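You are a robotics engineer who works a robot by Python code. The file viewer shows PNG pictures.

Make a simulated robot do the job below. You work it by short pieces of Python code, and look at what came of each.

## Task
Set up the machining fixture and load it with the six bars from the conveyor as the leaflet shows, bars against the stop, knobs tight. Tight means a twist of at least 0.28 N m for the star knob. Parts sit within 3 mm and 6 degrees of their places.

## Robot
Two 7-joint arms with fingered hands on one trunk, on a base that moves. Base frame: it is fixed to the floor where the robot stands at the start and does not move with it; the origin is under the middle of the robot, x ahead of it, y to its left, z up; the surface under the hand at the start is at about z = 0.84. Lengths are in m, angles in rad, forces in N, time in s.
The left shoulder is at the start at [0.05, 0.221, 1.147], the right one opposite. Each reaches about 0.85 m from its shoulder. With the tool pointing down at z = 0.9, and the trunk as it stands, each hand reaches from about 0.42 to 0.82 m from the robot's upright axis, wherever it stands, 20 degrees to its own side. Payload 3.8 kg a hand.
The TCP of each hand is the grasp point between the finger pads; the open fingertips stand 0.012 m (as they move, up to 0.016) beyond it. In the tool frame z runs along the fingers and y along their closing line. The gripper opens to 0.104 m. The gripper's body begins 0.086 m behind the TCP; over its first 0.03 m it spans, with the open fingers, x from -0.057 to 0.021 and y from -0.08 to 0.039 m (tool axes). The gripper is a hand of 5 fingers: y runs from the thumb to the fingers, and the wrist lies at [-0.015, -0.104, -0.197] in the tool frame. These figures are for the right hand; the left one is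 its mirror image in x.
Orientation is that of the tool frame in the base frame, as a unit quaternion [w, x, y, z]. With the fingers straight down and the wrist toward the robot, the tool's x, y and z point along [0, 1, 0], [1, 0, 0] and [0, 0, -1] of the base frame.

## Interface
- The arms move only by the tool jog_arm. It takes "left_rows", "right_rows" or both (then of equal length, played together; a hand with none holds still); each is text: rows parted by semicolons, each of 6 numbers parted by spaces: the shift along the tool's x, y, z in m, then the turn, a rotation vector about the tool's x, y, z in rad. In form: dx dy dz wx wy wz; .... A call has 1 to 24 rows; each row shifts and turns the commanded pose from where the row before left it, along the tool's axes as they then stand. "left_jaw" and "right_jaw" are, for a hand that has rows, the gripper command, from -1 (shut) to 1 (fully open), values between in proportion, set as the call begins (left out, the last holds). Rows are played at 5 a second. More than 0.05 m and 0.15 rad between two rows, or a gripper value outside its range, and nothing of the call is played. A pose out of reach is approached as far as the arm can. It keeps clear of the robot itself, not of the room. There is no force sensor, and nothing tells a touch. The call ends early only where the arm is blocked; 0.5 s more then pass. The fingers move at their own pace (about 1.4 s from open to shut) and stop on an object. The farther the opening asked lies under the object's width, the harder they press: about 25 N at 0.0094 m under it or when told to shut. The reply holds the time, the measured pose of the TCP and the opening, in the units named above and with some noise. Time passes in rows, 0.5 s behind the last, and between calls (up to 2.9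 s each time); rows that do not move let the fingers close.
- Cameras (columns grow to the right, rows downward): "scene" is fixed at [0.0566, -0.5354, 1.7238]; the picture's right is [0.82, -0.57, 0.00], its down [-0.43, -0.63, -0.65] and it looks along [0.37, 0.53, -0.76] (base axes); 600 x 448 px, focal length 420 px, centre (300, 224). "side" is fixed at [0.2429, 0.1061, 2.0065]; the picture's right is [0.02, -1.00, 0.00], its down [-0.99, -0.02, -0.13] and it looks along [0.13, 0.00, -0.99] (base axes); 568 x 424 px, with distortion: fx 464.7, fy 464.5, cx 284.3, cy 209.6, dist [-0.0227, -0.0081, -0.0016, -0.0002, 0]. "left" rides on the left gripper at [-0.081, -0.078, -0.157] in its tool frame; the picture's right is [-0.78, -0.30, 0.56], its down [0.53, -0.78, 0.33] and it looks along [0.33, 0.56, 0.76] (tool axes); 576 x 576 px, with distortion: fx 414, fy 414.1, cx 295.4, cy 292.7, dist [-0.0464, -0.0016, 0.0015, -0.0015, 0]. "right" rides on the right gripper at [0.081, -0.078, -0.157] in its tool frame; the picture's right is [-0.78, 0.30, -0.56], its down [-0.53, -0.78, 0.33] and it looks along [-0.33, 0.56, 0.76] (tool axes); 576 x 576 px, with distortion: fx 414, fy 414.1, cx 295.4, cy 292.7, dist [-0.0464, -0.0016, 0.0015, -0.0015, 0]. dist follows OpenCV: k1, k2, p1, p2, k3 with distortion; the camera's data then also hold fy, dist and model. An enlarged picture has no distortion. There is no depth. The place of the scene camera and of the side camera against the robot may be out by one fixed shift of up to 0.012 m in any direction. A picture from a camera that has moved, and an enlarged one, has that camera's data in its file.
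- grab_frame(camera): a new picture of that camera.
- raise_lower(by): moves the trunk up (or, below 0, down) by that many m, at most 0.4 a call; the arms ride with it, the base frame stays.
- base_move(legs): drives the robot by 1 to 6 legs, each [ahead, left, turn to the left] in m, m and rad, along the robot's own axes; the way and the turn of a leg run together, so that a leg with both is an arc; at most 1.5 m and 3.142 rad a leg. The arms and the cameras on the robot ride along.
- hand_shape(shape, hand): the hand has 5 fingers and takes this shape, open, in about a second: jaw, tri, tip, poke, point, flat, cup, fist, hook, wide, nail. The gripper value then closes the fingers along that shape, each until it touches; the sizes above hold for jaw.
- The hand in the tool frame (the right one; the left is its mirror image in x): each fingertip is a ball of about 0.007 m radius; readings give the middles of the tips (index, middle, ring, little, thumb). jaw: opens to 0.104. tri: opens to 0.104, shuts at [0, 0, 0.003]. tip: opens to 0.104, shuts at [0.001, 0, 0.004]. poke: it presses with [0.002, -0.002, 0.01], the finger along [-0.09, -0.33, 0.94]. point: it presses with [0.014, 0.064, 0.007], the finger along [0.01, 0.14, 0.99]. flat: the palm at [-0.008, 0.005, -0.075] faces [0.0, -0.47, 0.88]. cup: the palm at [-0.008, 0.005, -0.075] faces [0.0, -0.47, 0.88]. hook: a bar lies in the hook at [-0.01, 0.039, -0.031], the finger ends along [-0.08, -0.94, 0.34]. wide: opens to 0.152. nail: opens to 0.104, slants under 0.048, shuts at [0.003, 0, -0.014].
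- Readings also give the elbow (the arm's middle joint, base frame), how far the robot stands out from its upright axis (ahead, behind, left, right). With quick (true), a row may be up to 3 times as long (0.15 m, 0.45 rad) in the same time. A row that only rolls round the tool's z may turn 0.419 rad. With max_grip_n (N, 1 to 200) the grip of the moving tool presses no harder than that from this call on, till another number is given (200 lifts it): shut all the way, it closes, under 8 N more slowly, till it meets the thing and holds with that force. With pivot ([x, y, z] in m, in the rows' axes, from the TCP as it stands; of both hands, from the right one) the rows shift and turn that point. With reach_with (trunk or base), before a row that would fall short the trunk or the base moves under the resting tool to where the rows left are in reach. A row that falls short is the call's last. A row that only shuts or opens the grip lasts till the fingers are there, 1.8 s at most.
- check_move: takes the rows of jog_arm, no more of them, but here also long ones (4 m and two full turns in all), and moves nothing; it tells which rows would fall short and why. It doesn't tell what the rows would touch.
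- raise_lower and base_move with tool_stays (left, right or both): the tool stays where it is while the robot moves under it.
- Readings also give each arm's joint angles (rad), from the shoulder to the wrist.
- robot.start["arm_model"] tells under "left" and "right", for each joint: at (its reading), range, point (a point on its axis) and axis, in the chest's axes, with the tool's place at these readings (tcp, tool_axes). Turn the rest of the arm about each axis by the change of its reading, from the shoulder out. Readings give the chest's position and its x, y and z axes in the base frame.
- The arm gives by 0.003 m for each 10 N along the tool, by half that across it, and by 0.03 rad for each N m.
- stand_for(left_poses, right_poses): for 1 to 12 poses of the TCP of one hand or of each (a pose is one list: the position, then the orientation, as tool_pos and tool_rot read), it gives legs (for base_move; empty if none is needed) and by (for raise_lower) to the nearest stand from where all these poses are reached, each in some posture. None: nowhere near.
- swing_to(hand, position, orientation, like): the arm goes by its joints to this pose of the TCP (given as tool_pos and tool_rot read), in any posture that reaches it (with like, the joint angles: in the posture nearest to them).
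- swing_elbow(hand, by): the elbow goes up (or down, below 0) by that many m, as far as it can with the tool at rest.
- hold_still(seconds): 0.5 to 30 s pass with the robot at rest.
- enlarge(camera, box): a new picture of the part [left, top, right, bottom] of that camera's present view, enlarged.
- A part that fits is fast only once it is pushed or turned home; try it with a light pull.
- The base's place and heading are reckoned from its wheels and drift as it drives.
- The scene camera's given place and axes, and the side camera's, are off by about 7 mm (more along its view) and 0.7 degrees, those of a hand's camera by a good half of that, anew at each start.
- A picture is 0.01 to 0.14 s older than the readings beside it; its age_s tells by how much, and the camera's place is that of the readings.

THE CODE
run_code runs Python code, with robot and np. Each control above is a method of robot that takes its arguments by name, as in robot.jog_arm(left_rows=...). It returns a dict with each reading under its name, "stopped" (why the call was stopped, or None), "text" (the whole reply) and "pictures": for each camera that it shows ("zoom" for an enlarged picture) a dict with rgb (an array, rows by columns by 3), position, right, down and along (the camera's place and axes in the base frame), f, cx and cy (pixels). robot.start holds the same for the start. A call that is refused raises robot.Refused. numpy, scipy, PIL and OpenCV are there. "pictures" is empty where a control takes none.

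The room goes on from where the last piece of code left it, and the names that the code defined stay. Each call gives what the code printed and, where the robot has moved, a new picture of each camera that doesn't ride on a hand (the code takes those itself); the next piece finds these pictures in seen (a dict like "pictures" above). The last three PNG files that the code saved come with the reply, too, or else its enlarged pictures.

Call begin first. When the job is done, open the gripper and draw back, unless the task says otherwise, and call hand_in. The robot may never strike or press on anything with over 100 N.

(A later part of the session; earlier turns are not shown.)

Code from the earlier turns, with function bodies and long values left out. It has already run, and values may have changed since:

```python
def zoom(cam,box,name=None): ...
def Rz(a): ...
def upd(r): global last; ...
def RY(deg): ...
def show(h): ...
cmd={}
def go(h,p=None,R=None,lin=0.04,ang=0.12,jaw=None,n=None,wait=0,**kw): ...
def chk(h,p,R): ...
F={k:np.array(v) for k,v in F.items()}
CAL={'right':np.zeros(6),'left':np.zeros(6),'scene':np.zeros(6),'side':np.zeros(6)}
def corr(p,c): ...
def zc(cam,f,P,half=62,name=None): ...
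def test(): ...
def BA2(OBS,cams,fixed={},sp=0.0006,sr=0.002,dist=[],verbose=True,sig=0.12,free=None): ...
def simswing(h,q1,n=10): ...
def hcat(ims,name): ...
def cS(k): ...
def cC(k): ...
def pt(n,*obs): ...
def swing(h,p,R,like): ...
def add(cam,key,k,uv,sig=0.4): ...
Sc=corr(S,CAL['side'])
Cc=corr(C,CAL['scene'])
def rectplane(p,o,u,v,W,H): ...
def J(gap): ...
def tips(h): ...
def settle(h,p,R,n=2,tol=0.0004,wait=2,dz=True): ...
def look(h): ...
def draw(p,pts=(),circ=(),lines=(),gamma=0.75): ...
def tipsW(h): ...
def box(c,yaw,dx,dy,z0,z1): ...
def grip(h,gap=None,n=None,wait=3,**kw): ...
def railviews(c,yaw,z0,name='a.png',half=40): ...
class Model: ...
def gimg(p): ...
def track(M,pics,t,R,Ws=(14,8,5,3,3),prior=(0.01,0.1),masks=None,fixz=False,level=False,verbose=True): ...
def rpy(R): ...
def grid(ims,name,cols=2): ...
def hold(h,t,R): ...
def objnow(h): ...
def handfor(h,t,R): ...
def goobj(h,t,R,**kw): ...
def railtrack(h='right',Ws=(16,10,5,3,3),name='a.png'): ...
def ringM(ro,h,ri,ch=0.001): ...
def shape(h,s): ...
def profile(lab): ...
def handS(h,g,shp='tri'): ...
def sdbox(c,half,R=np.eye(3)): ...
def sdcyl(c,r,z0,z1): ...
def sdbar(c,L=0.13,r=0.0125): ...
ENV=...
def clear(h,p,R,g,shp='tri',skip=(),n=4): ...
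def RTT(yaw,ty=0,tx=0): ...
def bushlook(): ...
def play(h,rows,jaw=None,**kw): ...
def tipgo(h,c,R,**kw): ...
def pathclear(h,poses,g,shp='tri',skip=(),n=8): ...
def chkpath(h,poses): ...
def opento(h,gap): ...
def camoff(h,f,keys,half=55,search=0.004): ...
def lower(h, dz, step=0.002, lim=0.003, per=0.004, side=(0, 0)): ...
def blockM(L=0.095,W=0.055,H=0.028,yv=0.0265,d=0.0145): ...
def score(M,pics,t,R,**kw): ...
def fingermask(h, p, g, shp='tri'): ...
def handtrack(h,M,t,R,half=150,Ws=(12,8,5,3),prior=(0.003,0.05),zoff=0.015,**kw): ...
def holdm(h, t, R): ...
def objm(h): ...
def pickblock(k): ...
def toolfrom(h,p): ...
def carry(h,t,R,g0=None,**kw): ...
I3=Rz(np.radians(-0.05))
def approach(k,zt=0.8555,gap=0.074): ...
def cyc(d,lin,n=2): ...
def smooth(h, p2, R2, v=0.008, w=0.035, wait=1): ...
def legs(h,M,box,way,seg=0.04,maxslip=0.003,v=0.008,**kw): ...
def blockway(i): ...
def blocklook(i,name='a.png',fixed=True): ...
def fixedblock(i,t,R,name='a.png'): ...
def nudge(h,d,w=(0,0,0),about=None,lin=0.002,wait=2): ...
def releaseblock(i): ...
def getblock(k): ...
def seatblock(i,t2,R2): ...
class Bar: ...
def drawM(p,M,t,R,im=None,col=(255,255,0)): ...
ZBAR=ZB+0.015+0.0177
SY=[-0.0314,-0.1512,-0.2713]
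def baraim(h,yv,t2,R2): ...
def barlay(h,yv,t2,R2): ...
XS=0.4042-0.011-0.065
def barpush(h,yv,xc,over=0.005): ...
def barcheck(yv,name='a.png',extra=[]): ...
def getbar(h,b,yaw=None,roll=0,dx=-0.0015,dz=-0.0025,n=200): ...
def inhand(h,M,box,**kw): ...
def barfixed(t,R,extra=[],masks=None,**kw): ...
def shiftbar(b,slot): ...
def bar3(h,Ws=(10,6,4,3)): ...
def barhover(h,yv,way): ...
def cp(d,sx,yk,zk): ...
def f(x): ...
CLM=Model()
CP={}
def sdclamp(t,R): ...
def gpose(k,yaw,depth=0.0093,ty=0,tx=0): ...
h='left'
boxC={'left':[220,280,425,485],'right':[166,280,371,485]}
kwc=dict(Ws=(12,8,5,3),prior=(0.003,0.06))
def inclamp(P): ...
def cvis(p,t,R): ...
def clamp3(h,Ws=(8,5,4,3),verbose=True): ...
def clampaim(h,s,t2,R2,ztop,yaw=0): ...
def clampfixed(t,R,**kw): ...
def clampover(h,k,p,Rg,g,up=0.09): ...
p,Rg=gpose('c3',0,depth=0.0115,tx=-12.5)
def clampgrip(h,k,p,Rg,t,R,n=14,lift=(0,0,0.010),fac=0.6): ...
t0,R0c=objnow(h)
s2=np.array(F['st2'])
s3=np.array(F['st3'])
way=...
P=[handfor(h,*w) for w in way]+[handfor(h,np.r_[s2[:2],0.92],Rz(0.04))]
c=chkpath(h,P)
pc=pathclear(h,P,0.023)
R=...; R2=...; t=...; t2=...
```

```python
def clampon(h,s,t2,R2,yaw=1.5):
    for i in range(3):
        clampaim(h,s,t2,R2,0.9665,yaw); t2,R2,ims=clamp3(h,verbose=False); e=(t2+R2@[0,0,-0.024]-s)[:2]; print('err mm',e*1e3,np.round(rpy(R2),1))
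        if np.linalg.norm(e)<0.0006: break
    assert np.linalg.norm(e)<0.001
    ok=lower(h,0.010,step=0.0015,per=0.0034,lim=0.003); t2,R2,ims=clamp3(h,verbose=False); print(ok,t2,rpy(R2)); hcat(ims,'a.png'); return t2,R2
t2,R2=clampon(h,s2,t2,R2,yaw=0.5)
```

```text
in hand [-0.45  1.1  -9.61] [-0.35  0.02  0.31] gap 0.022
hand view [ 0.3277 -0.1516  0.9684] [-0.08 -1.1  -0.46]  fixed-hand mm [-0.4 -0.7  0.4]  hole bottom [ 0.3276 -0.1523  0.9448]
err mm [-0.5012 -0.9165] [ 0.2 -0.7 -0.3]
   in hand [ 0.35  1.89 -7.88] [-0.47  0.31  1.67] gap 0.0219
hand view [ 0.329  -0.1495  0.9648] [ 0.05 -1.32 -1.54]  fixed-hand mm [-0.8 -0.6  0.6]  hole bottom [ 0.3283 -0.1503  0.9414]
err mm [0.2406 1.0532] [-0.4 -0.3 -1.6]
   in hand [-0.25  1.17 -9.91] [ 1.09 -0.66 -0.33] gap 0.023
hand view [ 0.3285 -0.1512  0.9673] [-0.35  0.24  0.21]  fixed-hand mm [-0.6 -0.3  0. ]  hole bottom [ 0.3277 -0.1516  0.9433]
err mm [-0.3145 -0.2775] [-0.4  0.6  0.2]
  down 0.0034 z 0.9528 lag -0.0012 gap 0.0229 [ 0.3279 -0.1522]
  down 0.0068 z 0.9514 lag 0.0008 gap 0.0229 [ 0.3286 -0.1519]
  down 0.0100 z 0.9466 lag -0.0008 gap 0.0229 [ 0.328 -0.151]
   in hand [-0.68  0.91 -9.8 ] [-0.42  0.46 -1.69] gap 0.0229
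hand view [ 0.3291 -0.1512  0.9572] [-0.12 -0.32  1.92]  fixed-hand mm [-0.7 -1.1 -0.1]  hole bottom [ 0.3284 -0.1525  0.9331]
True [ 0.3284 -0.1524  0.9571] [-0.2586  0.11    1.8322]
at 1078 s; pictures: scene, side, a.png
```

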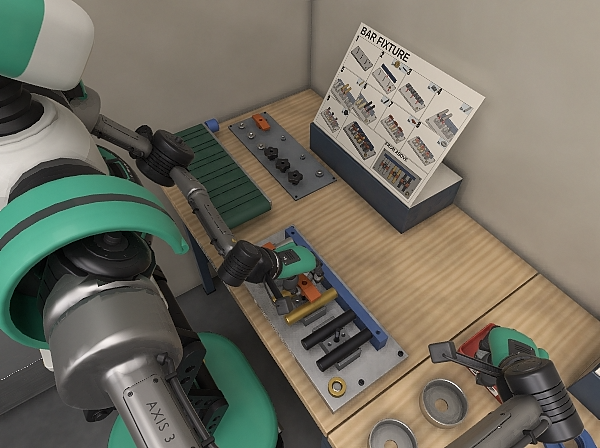

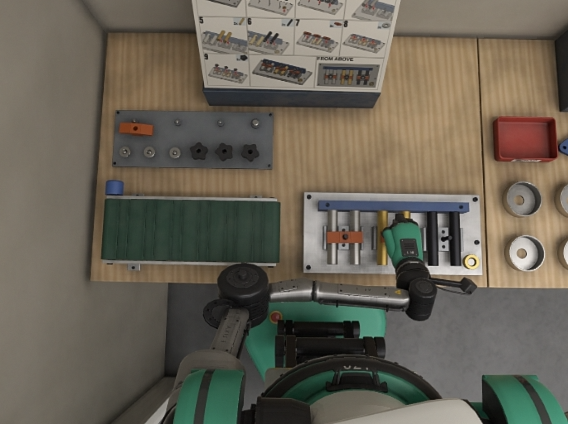

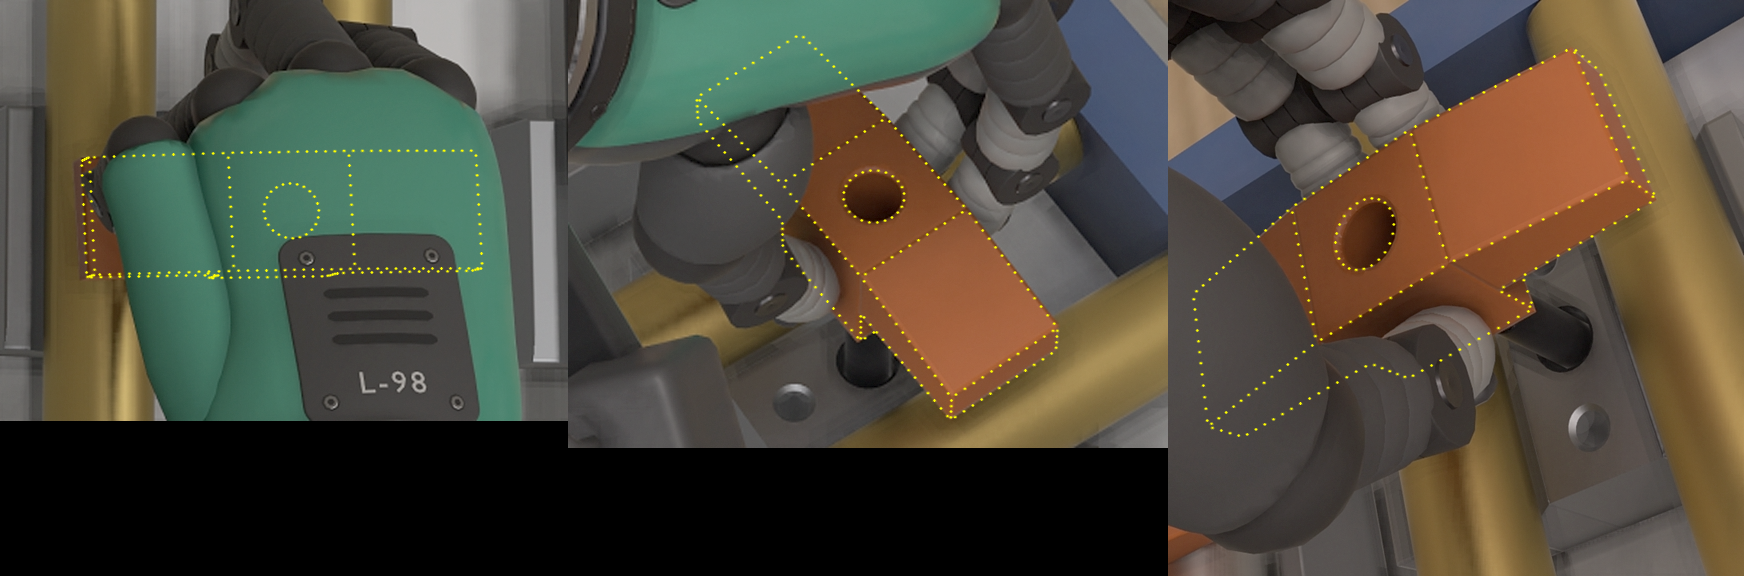

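```python
def clampdown(h,s,t2,R2,yaw=1.5):
    nudge(h,np.r_[0.6*(s-t2)[:2],0],(0,0,0.7*(yaw-rpy(R2)[2])),about=t2)
    ok=lower(h,t2[2]-0.9275,step=0.003,per=0.0075,lim=0.004); t2,R2,ims=clamp3(h,verbose=False); print(ok,t2,rpy(R2))
    if ok:
        nudge(h,np.r_[0.6*(s-t2)[:2],0],(0,0,0.7*(yaw-rpy(R2)[2])),about=t2)
        ok=lower(h,t2[2]-0.9222+0.0005,step=0.0012,per=0.0024,lim=0.0025); t2,R2,ims=clamp3(h,verbose=False); print(ok,t2,rpy(R2))
    hcat(ims,'b.png'); return t2,R2
t2,R2=clampdown(h,s2,t2,R2)
if t2[2]<0.925:
    play(h,[np.zeros(6)]*3,J(0.030),max_grip_n=6); opento(h,0.036)
    go(h,cmd[h][0]+[-0.003,0,0.045],lin=0.008); go(h,(0.40,-0.03,1.02),RY(-10));go(h,(0.42,0.22,1.04),RY(0))
    t2,R2,ims=clampfixed(np.r_[s2[:2],0.922],I3); hcat(ims,'a.png'); ENV['C2']=sdclamp(t2,R2)
    for s_ in (1,-1): barfixed(np.array([XS,SY[1]+s_*0.027,ZBAR]),np.eye(3),level=True)
```

```text
down 0.0075 z 0.9391 lag 0.0002 gap 0.0228 [ 0.3271 -0.1514]
  down 0.0150 z 0.9320 lag 0.0006 gap 0.0228 [ 0.3289 -0.1512]
  down 0.0225 z 0.9238 lag -0.0001 gap 0.0228 [ 0.3277 -0.1508]
  down 0.0296 z 0.9175 lag 0.0007 gap 0.0228 [ 0.3282 -0.1513]
   in hand [-0.76  0.72 -9.6 ] [ 0.42 -0.16  0.11] gap 0.0228
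hand view [ 0.3275 -0.1515  0.9282] [-0.22  0.09  1.8 ]  fixed-hand mm [-0.5  0.1 -0.9]  hole bottom [ 0.327  -0.1514  0.9033]
True [ 0.3271 -0.1514  0.9273] [-0.0199  0.226   2.0539]
  down 0.0024 z 0.9151 lag 0.0002 gap 0.0228 [ 0.3295 -0.1494]
  down 0.0048 z 0.9130 lag 0.0005 gap 0.0228 [ 0.3279 -0.1503]
  down 0.0056 z 0.9127 lag 0.0010 gap 0.0229 [ 0.3282 -0.1503]
   in hand [-0.75  0.52 -9.64] [-0.14  0.26 -0.39] gap 0.0229
hand view [ 0.3289 -0.1517  0.9218] [-0.05  0.09  1.7 ]  fixed-hand mm [-1.   0.3  0.6]  hole bottom [ 0.3278 -0.1514  0.8985]
True [ 0.3279 -0.1514  0.9225] [-0.2144  0.1834  1.6597]
left tri gap 0.0361 [[-0.0091, 0.0251, 0.004], [0.0089, 0.0248, 0.0045], [0.0251, -0.0073, -0.056], [0.0363, -0.0077, -0.0627], [-0.0005, -0.0259, 0.0033]]
track [ 0.3281 -0.1506  0.9217] rot deg [0.41 0.25 1.96]  inl ['184/230', '181/231']
track [ 0.3285 -0.1241  0.8949] rot deg [ 0.    0.   -1.18]  inl ['124/166', '120/166']
track [ 0.3284 -0.1781  0.8949] rot deg [ 0.    0.   -1.17]  inl ['121/166', '143/166']
at 1093 s; pictures: scene, side, b.png, a.png
```

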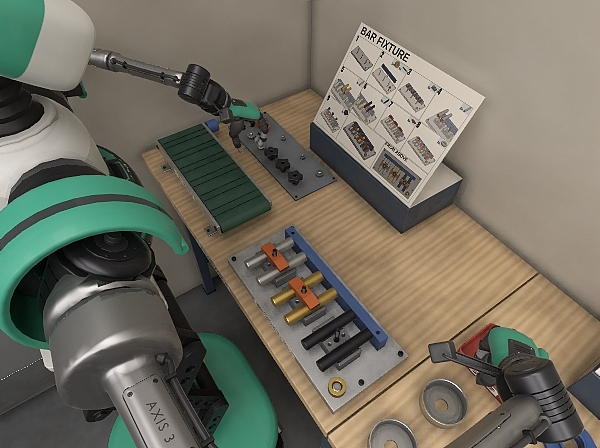

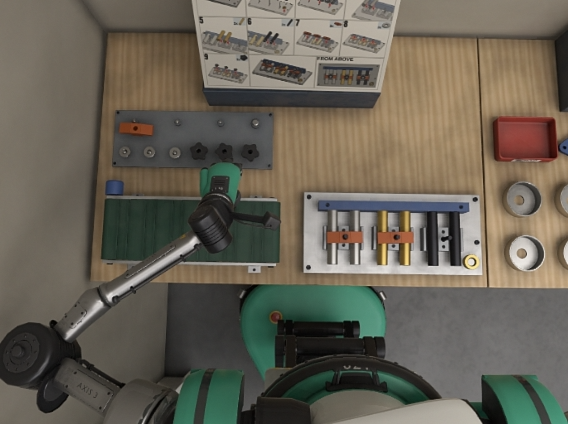

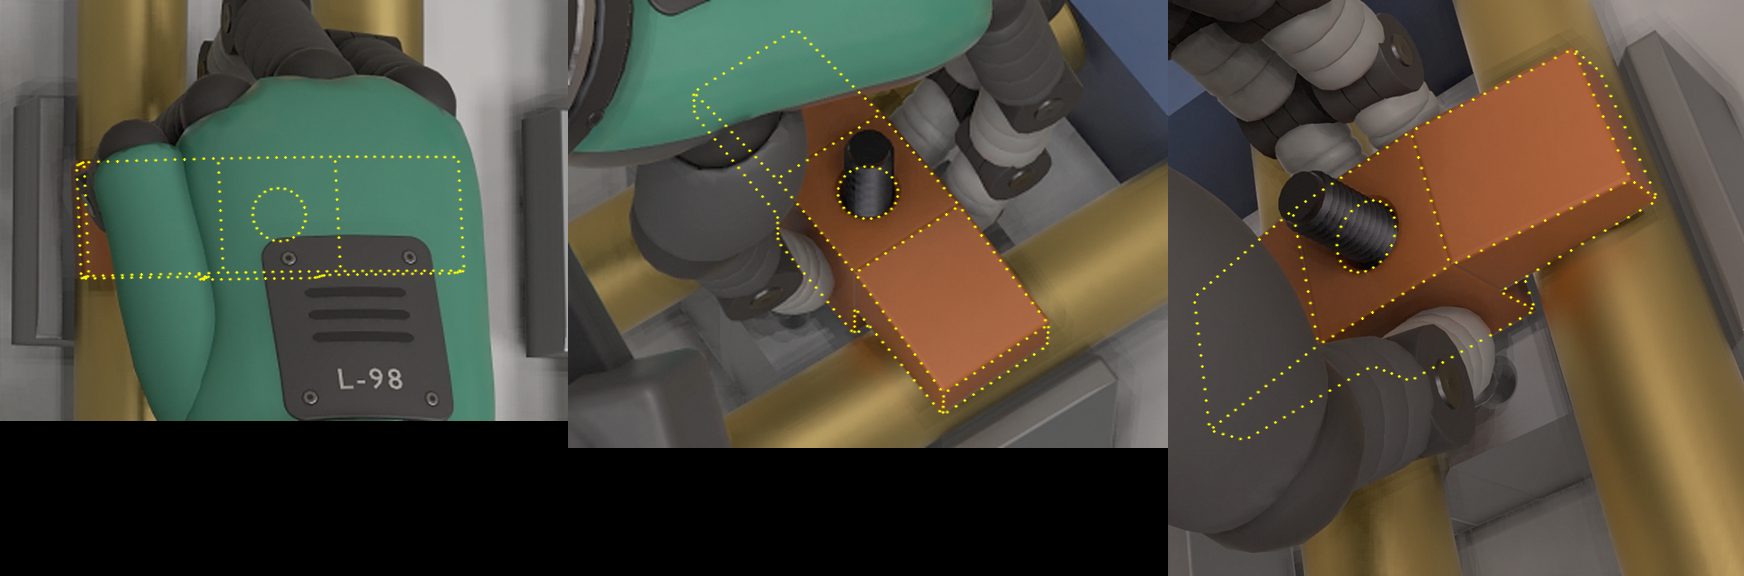

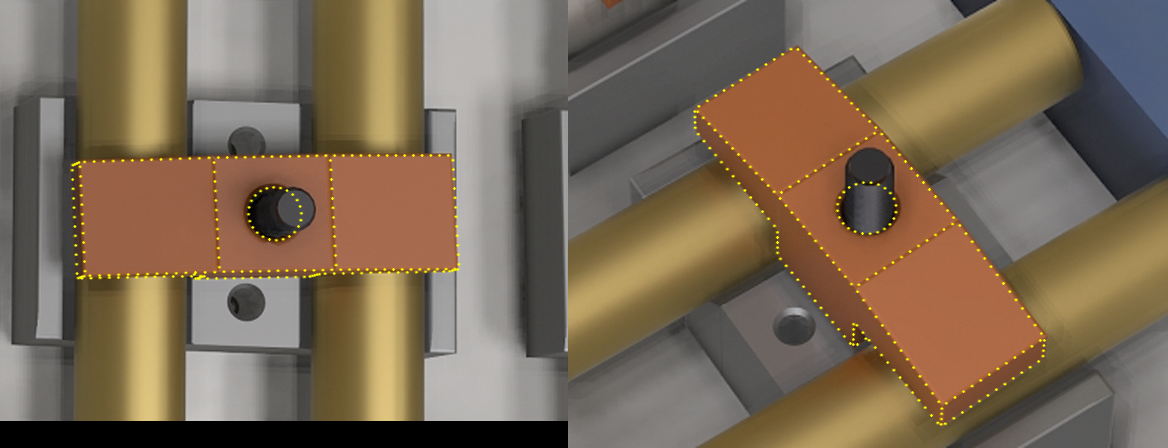

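```python
go(h,(0.46,0.44,1.06),RY(0))
CP['c1']=clampfixed(*CP['c1'])[:2]; ENV['c1']=sdclamp(*CP['c1'])
for dy in (-0.006,-0.009,-0.012):
  for tx,dep in ((-7,0.009),(-10,0.010),(-10,0.0085)):
    p,Rg=gpose('c1',0,depth=dep,tx=tx); p=p+CP['c1'][1]@[0,dy,0]
    print(dy,tx,dep,clear(h,p,Rg,0.036,skip=('c1',),n=3),clear(h,p,Rg,0.023,skip=('c1',),n=1),chkpath(h,[(p-0.09*Rg[:,2],Rg),(p,Rg),(p+[-0.004,0,0.02],Rg)])[:80])
```

```text
track [0.5967 0.4898 0.873 ] rot deg [ 0.16  0.59 -3.85]  inl ['170/231', '159/232']
-0.006 -7 0.009 [(-2.7, 'p1'), (5.5, 'tray'), (12.0, 'table')] [(-2.3, 'p1')] every row is in reach
-0.006 -10 0.01 [(-2.4, 'p1'), (3.2, 'tray'), (9.7, 'table')] [(-2.3, 'p1')] every row is in reach
-0.006 -10 0.0085 [(-1.1, 'p1'), (4.7, 'tray'), (11.2, 'table')] [(-1.2, 'p1')] every row is in reach
-0.009 -7 0.009 [(-0.6, 'p1'), (5.5, 'tray'), (12.0, 'table')] [(-0.2, 'p1')] every row is in reach
-0.009 -10 0.01 [(-0.5, 'p1'), (3.2, 'tray'), (9.7, 'table')] [(-0.1, 'p1')] every row is in reach
-0.009 -10 0.0085 [(0.6, 'p1'), (4.7, 'tray'), (11.2, 'table')] [(0.7, 'p1')] every row is in reach
-0.012 -7 0.009 [(1.9, 'p1'), (5.5, 'tray'), (12.0, 'table')] [(2.4, 'p1')] every row is in reach
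-0.012 -10 0.01 [(2.0, 'p1'), (3.2, 'tray'), (9.7, 'table')] [(2.4, 'p1')] every row is in reach
-0.012 -10 0.0085 [(2.8, 'p1'), (4.7, 'tray'), (11.2, 'table')] [(3.0, 'p1')] every row is in reach
at 1094 s; pictures: scene, side, 1686_zoom.png, 1687_zoom.png
```

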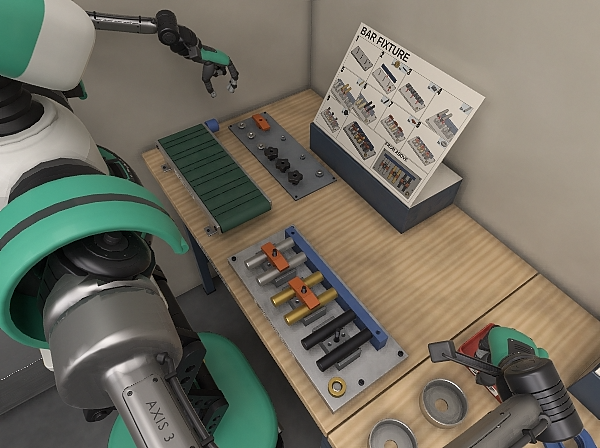

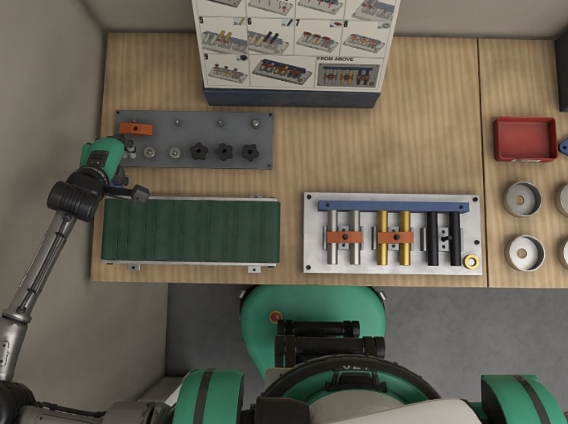

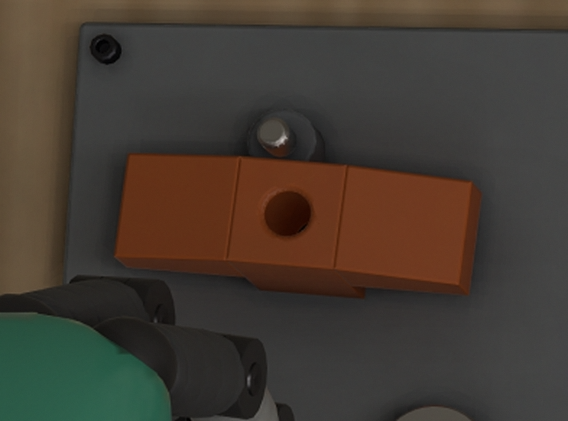

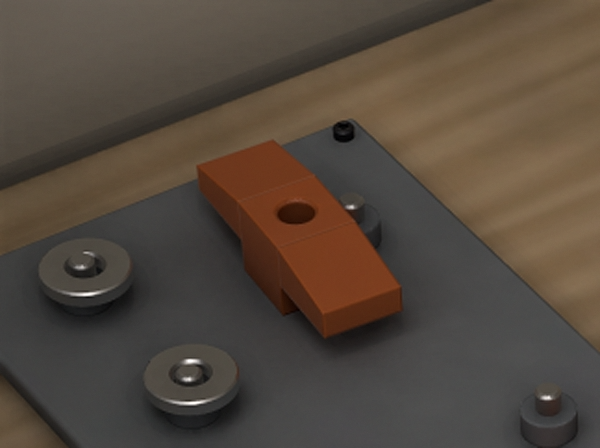

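```python
p,Rg=gpose('c1',0,depth=0.009,tx=-7); p=p+CP['c1'][1]@[0,-0.0105,0]
pk=ENV.pop('p1'); t,R=clampover(h,'c1',p,Rg,0.036); ENV['p1']=pk
assert np.linalg.norm(t-CP['c1'][0])<0.003
clampgrip(h,'c1',p,Rg,t,R,n=14,lift=(-0.002,0,0.007))
```

```text
every row is in reach (5.5, 'tray')
left [0.5928 0.4793 0.8958] yaw -3.82 tilt -0.22 -6.48 gap 0.0361 q [ 0.78  0.83 -0.92  0.76  1.56 -0.5  -0.49] t 1097.9
left tri gap 0.0361 [[-0.0091, 0.0251, 0.004], [0.0089, 0.0248, 0.0045], [0.0251, -0.0073, -0.056], [0.0363, -0.0077, -0.0627], [-0.0005, -0.0259, 0.0033]]
track [0.5989 0.4903 0.8734] rot deg [-0.27 -0.7  -4.76]  inl ['103/159']
off [0.0022 0.0006 0.0004]
left [0.5965 0.4802 0.8679] yaw -3.82 tilt -0.22 -6.48 gap 0.0361 q [ 0.8   0.69 -0.84  0.52  1.66 -0.5  -0.75] t 1100.3
track [0.5965 0.4887 0.8738] rot deg [-0.35 -0.35 -4.08]  inl ['94/140']
   in hand [ 7.77  0.4  -6.25] [ 0.29 -0.08 -0.55] gap 0.0361
left tri gap 0.0226 [[-0.0075, 0.0176, 0.0037], [0.0072, 0.0182, 0.0037], [0.0252, -0.0035, -0.0662], [0.0369, -0.0055, -0.0708], [-0.0002, -0.0178, 0.0017]]
track [0.5958 0.4889 0.8738] rot deg [ 0.18  0.04 -4.23]  inl ['77/105']
   in hand [ 8.41 -0.36 -6.78] [0.36 0.51 0.18] gap 0.0226
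track [0.5935 0.4906 0.8803] rot deg [-3.12 -1.2  -4.63]  inl ['82/111']
   in hand [ 8.81 -0.51 -5.93] [-1.47 -3.2  -0.06] gap 0.0222
track [0.5941 0.4907 0.8803] rot deg [-3.53 -1.21 -5.35]  inl ['86/112']
   in hand [ 8.98 -0.17 -5.73] [-0.06 -0.45  0.68] gap 0.0225
left tri gap 0.0225 [[-0.0075, 0.0176, 0.0037], [0.0072, 0.0182, 0.0037], [0.0252, -0.0035, -0.0662], [0.0369, -0.0055, -0.0708], [-0.0004, -0.0179, 0.0018]]
at 1107 s; pictures: scene, side, a.png
```

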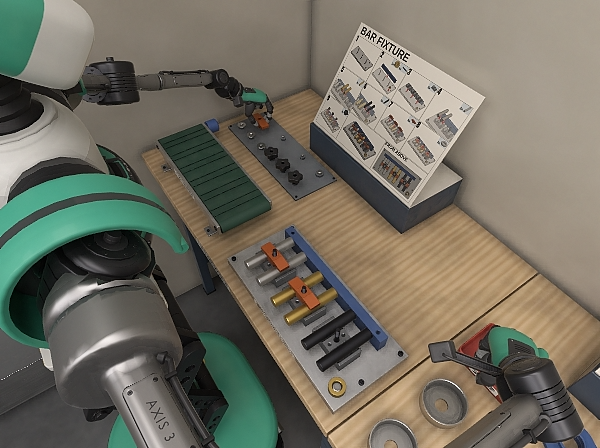

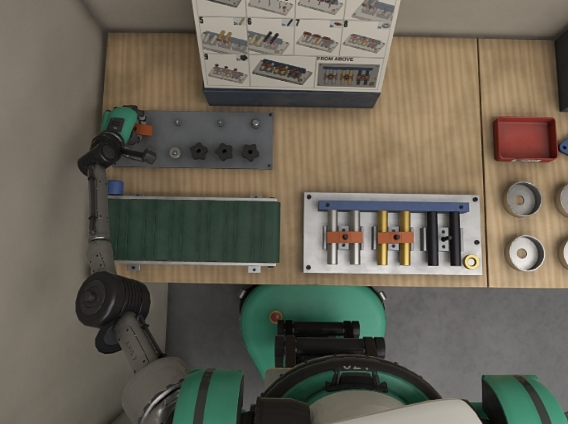

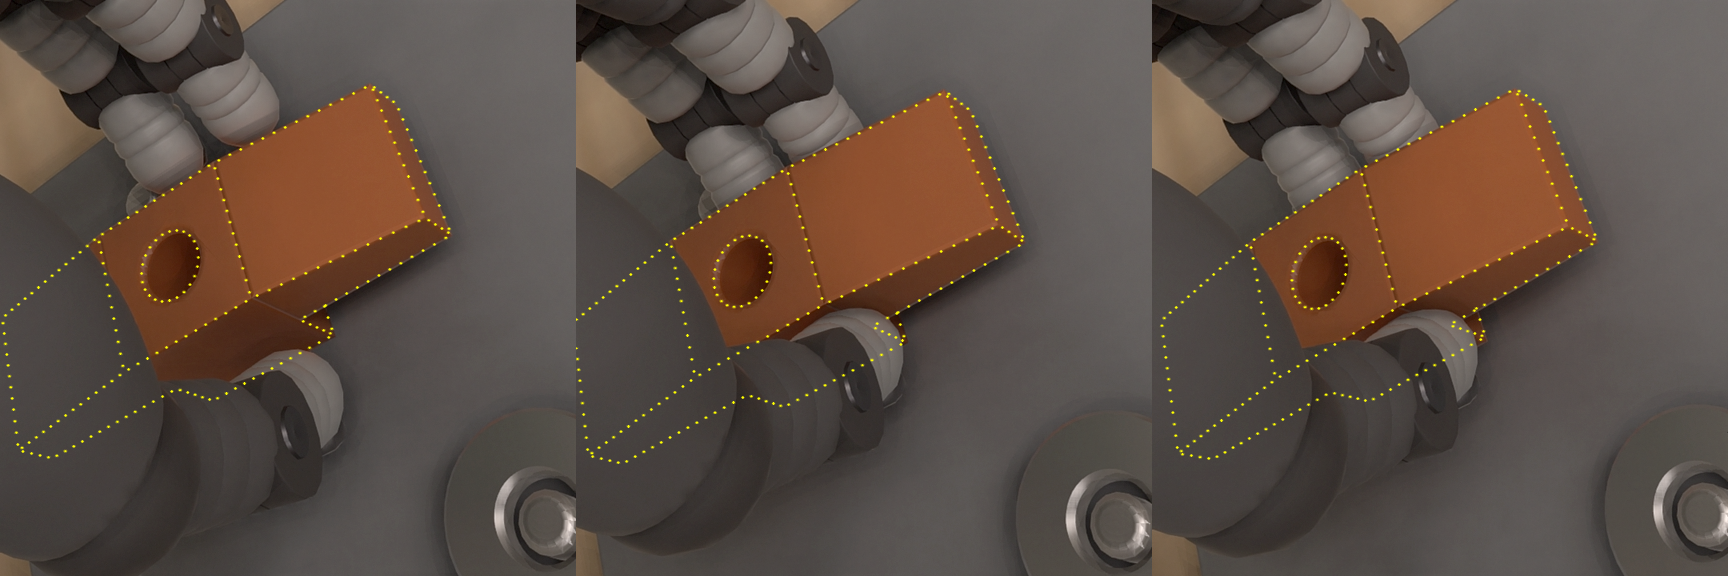

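```python
t0,R0c=objnow(h); Rn=Rz(np.radians(-2))
way=[(np.array([0.592,0.48,0.881]),Rn),(np.array([0.594,0.443,0.880]),Rn)]
P=[handfor(h,*w) for w in way]+[handfor(h,np.array([0.594,0.443,0.8725]),Rn)]; print(chkpath(h,P),pathclear(h,P,0.023),clear(h,*P[-1],0.036))
t,R,z=legs(h,CLM,boxC[h],way,seg=0.04,v=0.005,**kwc); print(t,rpy(R))
lower(h,t[2]-0.873+0.001,step=0.002,per=0.004,lim=0.003); t,R,z=inhand(h,CLM,boxC[h],**kwc)
play(h,[np.zeros(6)]*3,J(0.030),max_grip_n=6); opento(h,0.036); t,R,z1=inhand(h,CLM,boxC[h],**kwc); show(h)
hcat([drawM(z1,CLM,t,R),drawM(zc('scene',Cc,t,27),CLM,t,R)],'a.png')
```

```text
every row is in reach (5.6, 'tray') [(5.0, 'tray'), (11.5, 'table'), (11.7, 'w2'), (21.4, 'p2')]
   in hand [ 8.94 -0.46 -6.09] [ 1.27  0.4  -0.24] gap 0.0225
   in hand [ 8.99 -0.23 -5.79] [-1.14 -0.75  0.19] gap 0.0225
[0.5932 0.4423 0.8793] [-0.4521 -1.1289 -2.3453]
  down 0.0040 z 0.8692 lag 0.0001 gap 0.0223 [0.5939 0.433 ]
  down 0.0073 z 0.8680 lag 0.0022 gap 0.0218 [0.5937 0.4342]
track [0.5926 0.4444 0.8737] rot deg [-0.82  0.32 -1.68]  inl ['78/102']
   in hand [ 9.33 -1.04 -5.74] [ 1.55 -0.28 -0.61] gap 0.0218
left tri gap 0.0348 [[-0.0094, 0.0251, 0.0037], [0.0089, 0.0247, 0.0041], [0.0254, -0.007, -0.0556], [0.0356, -0.008, -0.0631], [0.0012, -0.0246, 0.0026]]
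track [0.5928 0.4434 0.8748] rot deg [-0.27  0.05 -1.93]  inl ['99/136']
   in hand [ 9.27 -0.78 -7.66] [-0.35  0.42  0.36] gap 0.0348
left [0.5944 0.4345 0.8676] yaw -0.97 tilt 3.51 -6.19 gap 0.0348 q [ 0.8   0.83 -1.14  0.9   1.12 -0.38  0.1 ] t 1114.9
at 1115 s; pictures: scene, side, a.png
```

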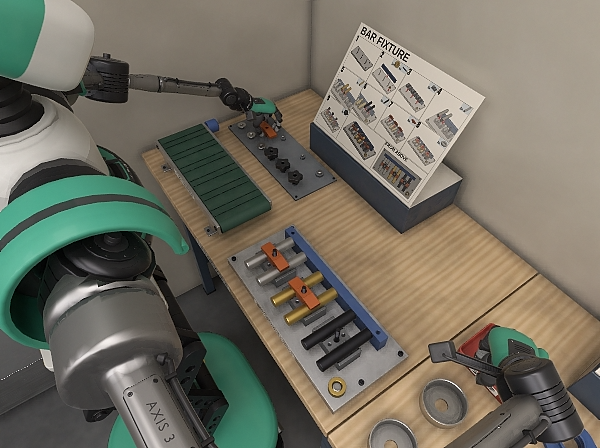

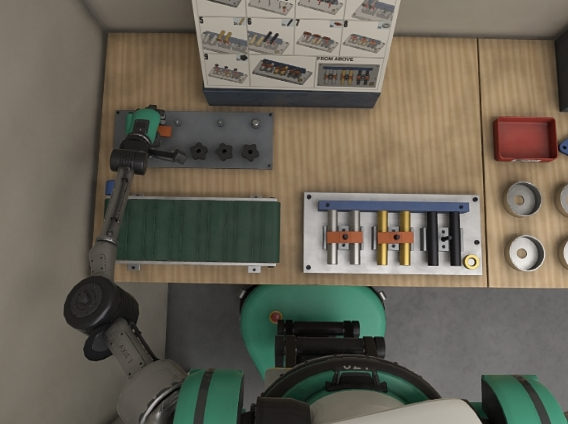

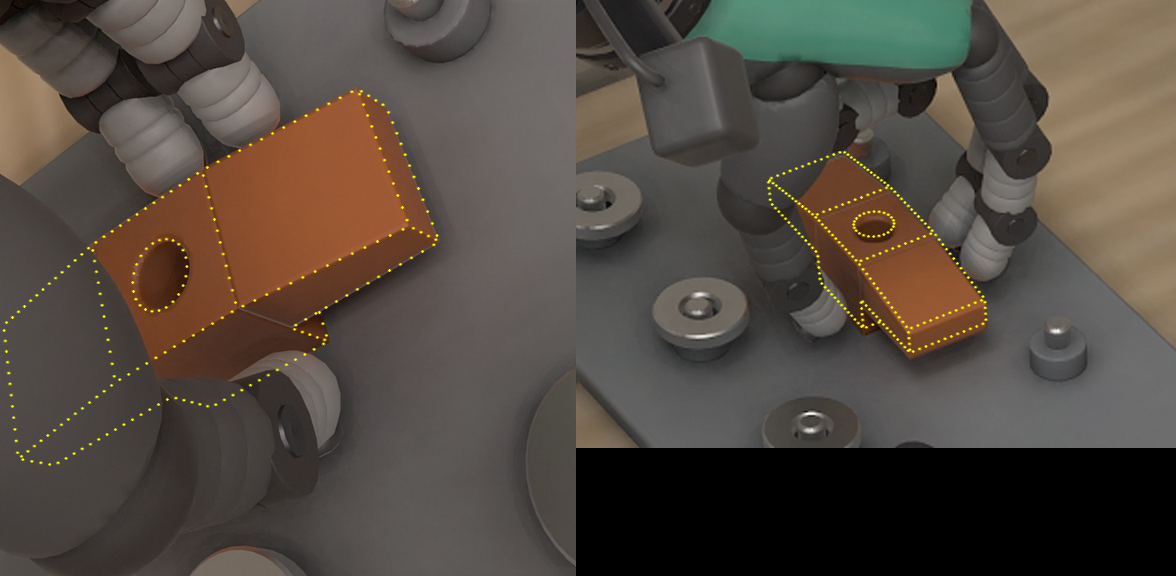

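```python
CP['c1']=(np.r_[t[:2],0.8735],Rz(np.radians(rpy(R)[2])))
p,Rg=gpose('c1',0,depth=0.0095,tx=-3); print(chk(h,p,Rg),clear(h,p,Rg,0.036))
go(h,p,Rg,lin=0.003,ang=0.02,wait=2); settle(h,p,Rg,n=1); show(h)
holdm(h,t,R); t,R,z0=inhand(h,CLM,boxC[h],**kwc); i0=drawM(z0,CLM,t,R)
grip(h,n=14,wait=4); t,R,z1=inhand(h,CLM,boxC[h],**kwc); i1=drawM(z1,CLM,t,R)
go(h,cmd[h][0]+[-0.002,0,0.008],lin=0.003,wait=2); t,R,z2=inhand(h,CLM,boxC[h],**kwc)
upd(robot.hold_still(seconds=3)); t,R,z2=inhand(h,CLM,boxC[h],**kwc); tips(h)
hcat([i0,i1,drawM(z2,CLM,t,R)],'a.png'); ENV.pop('c1',None)
# reach of both hands at the relay spot
for q in [(0.50,0.02),(0.51,-0.05)]:
    print(q,chkpath('left',[((0.55,0.3,0.95),RY(0)),((*q,0.93),RY(0)),((*q,0.858),RY(0))])[:60],clear('left',(*q,0.858),RY(0),0.036,n=3))
    print(q,chkpath('right',[((0.48,-0.3,1.0),RY(10)),((*q,0.95),RY(0)),((*q,0.858),RY(0)),((*q,0.95),RY(0)),((0.45,-0.25,0.97),RY(0)),((*s3[:2],0.97),RY(0)),((*s3[:2],0.915),RY(0))])[:160],clear('right',(*q,0.858),RY(0),0.036,n=3))
```

```text
every row is in reach [(6.7, 'w2'), (7.1, 'tray'), (13.6, 'table'), (29.7, 'p2')]
left [0.5913 0.4462 0.8684] yaw -1.54 tilt 0.13 -2.76 gap 0.0348 q [ 0.83  0.79 -1.08  0.77  1.42 -0.47 -0.23] t 1117.2
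track [0.593  0.4444 0.8741] rot deg [-0.36  0.59 -1.91]  inl ['127/162']
   in hand [-2.25  1.07 -6.22] [ 0.5  -0.19 -0.03] gap 0.0348
left tri gap 0.0218 [[-0.0081, 0.0183, 0.0042], [0.0092, 0.0177, 0.0046], [0.0249, -0.0046, -0.0659], [0.0373, -0.0057, -0.0708], [-0.0005, -0.0179, 0.002]]
track [0.5916 0.4446 0.874 ] rot deg [-0.48  0.54 -0.58]  inl ['105/128']
   in hand [-1.74 -0.54 -6.44] [ 0.01 -0.04 -1.36] gap 0.0218
track [0.5902 0.4444 0.8831] rot deg [-1.67 -0.55 -0.82]  inl ['97/129']
   in hand [-1.6  -0.29 -6.37] [-1.08 -1.05  0.17] gap 0.0221
track [0.5901 0.4445 0.8829] rot deg [-0.58 -0.67 -2.73]  inl ['94/125']
   in hand [-1.46 -0.6  -6.11] [-0.13  1.05  1.96] gap 0.0206
left tri gap 0.0206 [[-0.0081, 0.0183, 0.0042], [0.0092, 0.0177, 0.0046], [0.0249, -0.0046, -0.0659], [0.0373, -0.0057, -0.0708], [0.0008, -0.0177, 0.0023]]
(0.5, 0.02) every row is in reach [(5.0, 'table'), (17.2, 'plate'), (35.8, 'rail')]
(0.5, 0.02) every row is in reach [(5.0, 'table'), (17.2, 'plate'), (35.8, 'rail')]
(0.51, -0.05) every row is in reach [(5.0, 'table'), (26.1, 'plate'), (45.8, 'rail')]
(0.51, -0.05) every row is in reach [(5.0, 'table'), (26.1, 'plate'), (45.8, 'rail')]
at 1124 s; pictures: scene, side, a.png
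```

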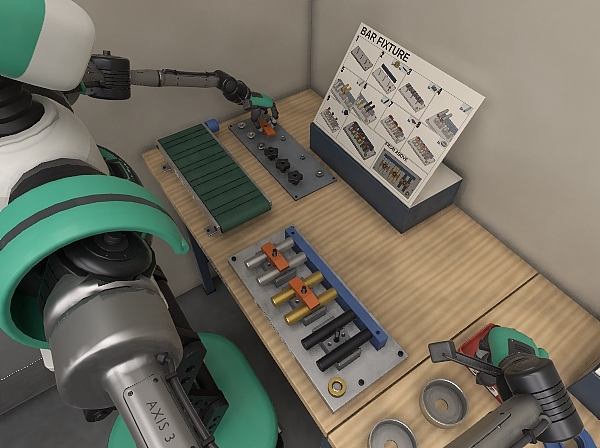

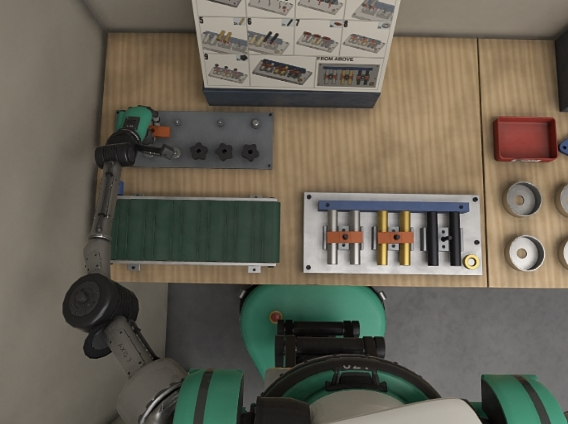

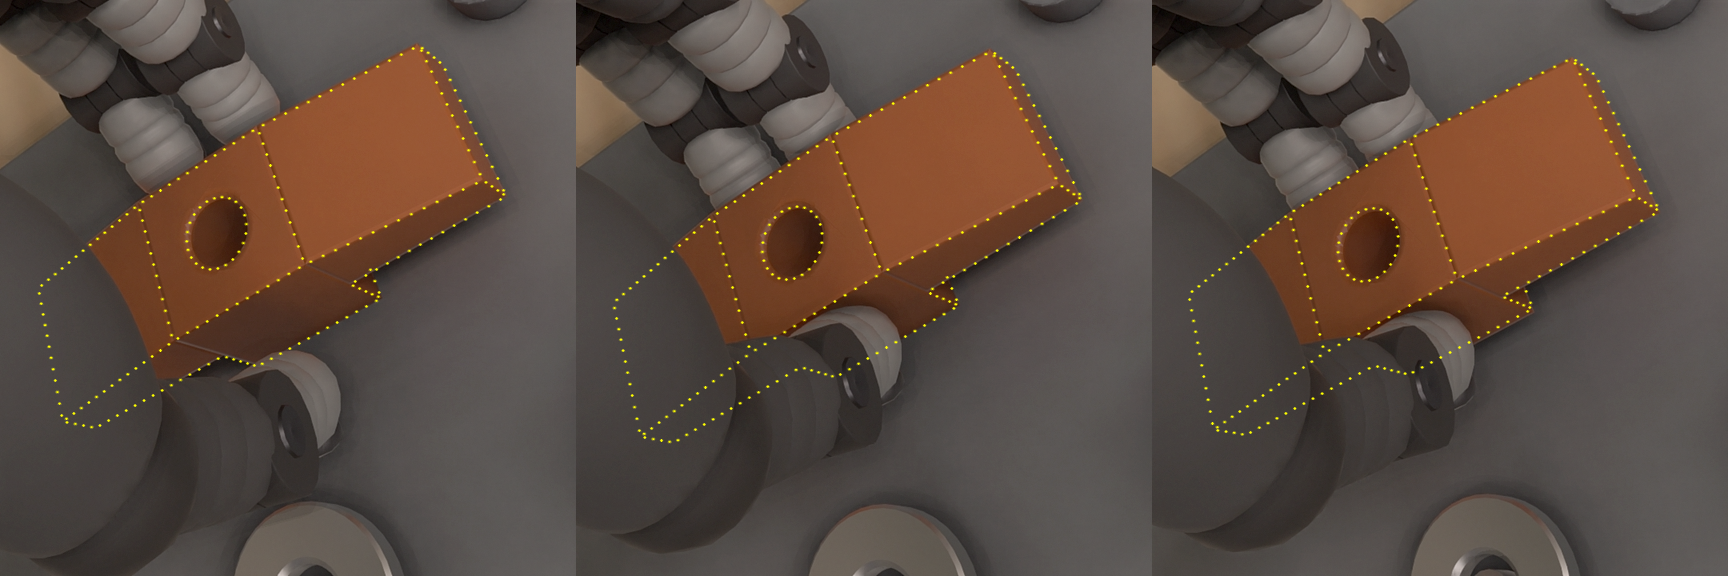

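```python
t0,R0c=objnow(h)
way=[(t0+[-0.006,-0.004,0.03],I3),(np.array([0.575,0.40,0.935]),I3),(np.array([0.55,0.14,0.935]),I3),(np.array([0.51,-0.05,0.895]),I3),(np.array([0.51,-0.05,0.873]),I3)]
P=[handfor(h,*w) for w in way]; c=chkpath(h,P); pc=pathclear(h,P,0.023); print(c,pc); assert c.startswith('every') and pc[0]>3
t,R,z=legs(h,CLM,boxC[h],way,seg=0.08,**kwc); t2,R2,ims=clamp3(h,verbose=False); print(t2,rpy(R2))
lower(h,t2[2]-0.8645+0.001,step=0.002,per=0.004,lim=0.003); t,R,z=inhand(h,CLM,boxC[h],**kwc)
play(h,[np.zeros(6)]*3,J(0.030),max_grip_n=6); opento(h,0.037)
go(h,cmd[h][0]+[0,0,0.05],lin=0.01); go(h,(0.47,0.16,1.02),RY(0)); go(h,(0.46,0.42,1.06),RY(0))
t2,R2,ims=clampfixed(np.array([0.51,-0.05,0.8645]),I3); CP['c1']=(t2,R2); hcat(ims,'a.png')
```

```text
every row is in reach (13.7, 'table')
   in hand [-1.92 -0.58 -5.99] [ 0.15  0.66 -1.71] gap 0.0204
   in hand [-1.72 -0.39 -5.77] [-0.08 -1.28  1.75] gap 0.02
   in hand [-1.73 -0.39 -5.79] [0.35 0.16 0.02] gap 0.02
   in hand [-1.99 -0.71 -6.04] [-0.29  0.6  -1.56] gap 0.0201
   in hand [-1.48 -0.53 -6.09] [ 0.81 -1.51  2.38] gap 0.0199
   in hand [-1.65 -0.5  -5.77] [-0.9   0.69 -1.69] gap 0.0202
   in hand [-1.76 -0.72 -6.16] [ 0.41  0.42 -0.23] gap 0.0202
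   in hand [-0.85 -0.13 -4.75] [-1.12 -0.39  0.58] gap 0.0207
   in hand [-1.36 -1.   -6.36] [-0.41 -0.67  0.31] gap 0.0208
   in hand [-1.44 -1.01 -6.34] [1.61 0.23 0.08] gap 0.0208
   in hand [-1.53 -1.13 -6.62] [-0.22 -0.18 -0.  ] gap 0.0208
hand view [ 0.5101 -0.051   0.8722] [ 0.33  1.42 -0.08]  fixed-hand mm [-1.  -0.3 -2.6]  hole bottom [ 0.5085 -0.0515  0.8456]
[ 0.509  -0.0513  0.8696] [-0.4124  1.3395 -0.2872]
  down 0.0040 z 0.8608 lag -0.0000 gap 0.0209 [ 0.5096 -0.0507]
  down 0.0061 z 0.8603 lag 0.0016 gap 0.0209 [ 0.5096 -0.0499]
track [ 0.5098 -0.0507  0.8664] rot deg [-0.09  0.99  1.64]  inl ['102/125']
   in hand [-1.94 -1.16 -6.35] [-0.23 -0.27 -1.79] gap 0.0209
left tri gap 0.0356 [[-0.0092, 0.0259, 0.0037], [0.008, 0.0261, 0.0045], [0.0243, -0.0075, -0.0547], [0.0364, -0.0088, -0.0619], [0.0002, -0.0259, 0.0033]]
track [ 0.5087 -0.0509  0.8646] rot deg [0.38 0.11 1.71]  inl ['193/230', '155/232']
at 1157 s; pictures: scene, side, a.png
```

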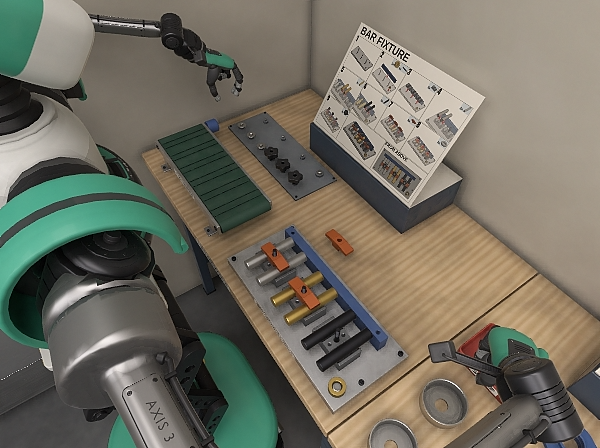

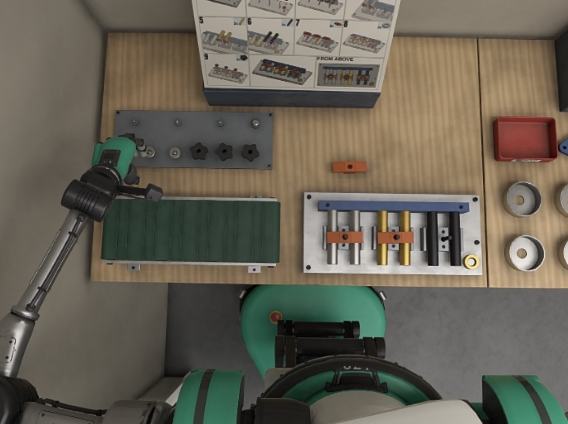

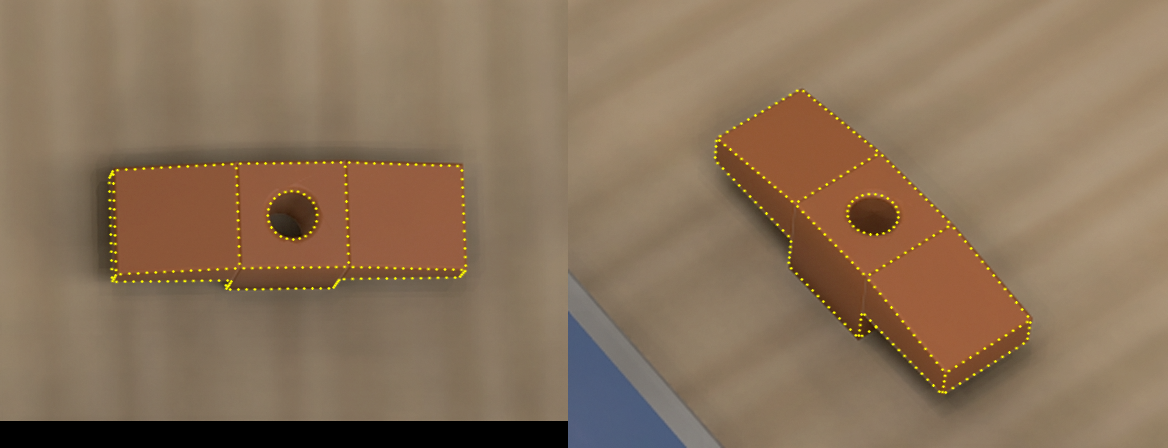

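```python
h='right'
go(h,(0.48,-0.30,1.0),RY(10),jaw=J(0.037),max_grip_n=200)
p,Rg=gpose('c1',0,depth=0.0095,tx=0)
t,R=clampover(h,'c1',p,Rg,0.037)
assert np.linalg.norm(t-CP['c1'][0])<0.004
clampgrip(h,'c1',p,Rg,t,R,n=14,lift=(0,0,0.008))
```

```text
every row is in reach (5.5, 'table')
right [ 0.5088 -0.0499  0.8883] yaw 1.86 tilt 0.41 -0.24 gap 0.0366 q [ 0.84  0.48 -1.38  1.5   0.32 -1.06  1.22] t 1163.3
right tri gap 0.0366 [[0.0085, 0.0262, 0.0032], [-0.0079, 0.0263, 0.0039], [-0.0247, -0.0069, -0.055], [-0.0373, -0.0084, -0.0627], [0.0002, -0.0252, 0.0033]]
track [ 0.5076 -0.051   0.8681] rot deg [0.02 0.25 1.76]  inl ['136/168']
off [-0.0011 -0.0002  0.0035]
right [ 0.5084 -0.0516  0.8591] yaw 1.46 tilt 0.32 0.17 gap 0.0366 q [ 0.83  0.45 -1.41  1.42  0.3  -1.    1.24] t 1165.9
track [ 0.508  -0.0508  0.8676] rot deg [2.03 0.4  2.42]  inl ['115/161']
   in hand [ 1.6   0.37 -7.21] [-0.02  2.03 -0.69] gap 0.0366
right tri gap 0.0225 [[0.0095, 0.0171, 0.0038], [-0.0081, 0.0173, 0.0051], [-0.0254, -0.0049, -0.0652], [-0.0378, -0.0051, -0.0698], [0.0, -0.0192, 0.0029]]
track [ 0.5064 -0.0508  0.8671] rot deg [-0.3  -0.09  1.27]  inl ['92/126']
   in hand [ 1.55 -1.48 -6.91] [-0.41 -2.35  1.19] gap 0.0225
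track [ 0.5079 -0.05    0.8742] rot deg [-0.25 -0.52  1.35]  inl ['90/129']
   in hand [ 1.55 -1.54 -6.72] [-0.41  0.07  0.03] gap 0.0224
track [ 0.5077 -0.05    0.8741] rot deg [-0.27 -0.48  1.34]  inl ['92/129']
   in hand [ 1.55 -1.53 -6.71] [ 0.03 -0.   -0.  ] gap 0.0224
right tri gap 0.0224 [[0.0095, 0.0171, 0.0038], [-0.0081, 0.0173, 0.0051], [-0.0254, -0.0049, -0.0652], [-0.0378, -0.0051, -0.0698], [0.0, -0.0192, 0.0029]]
at 1173 s; pictures: scene, side, a.png
```

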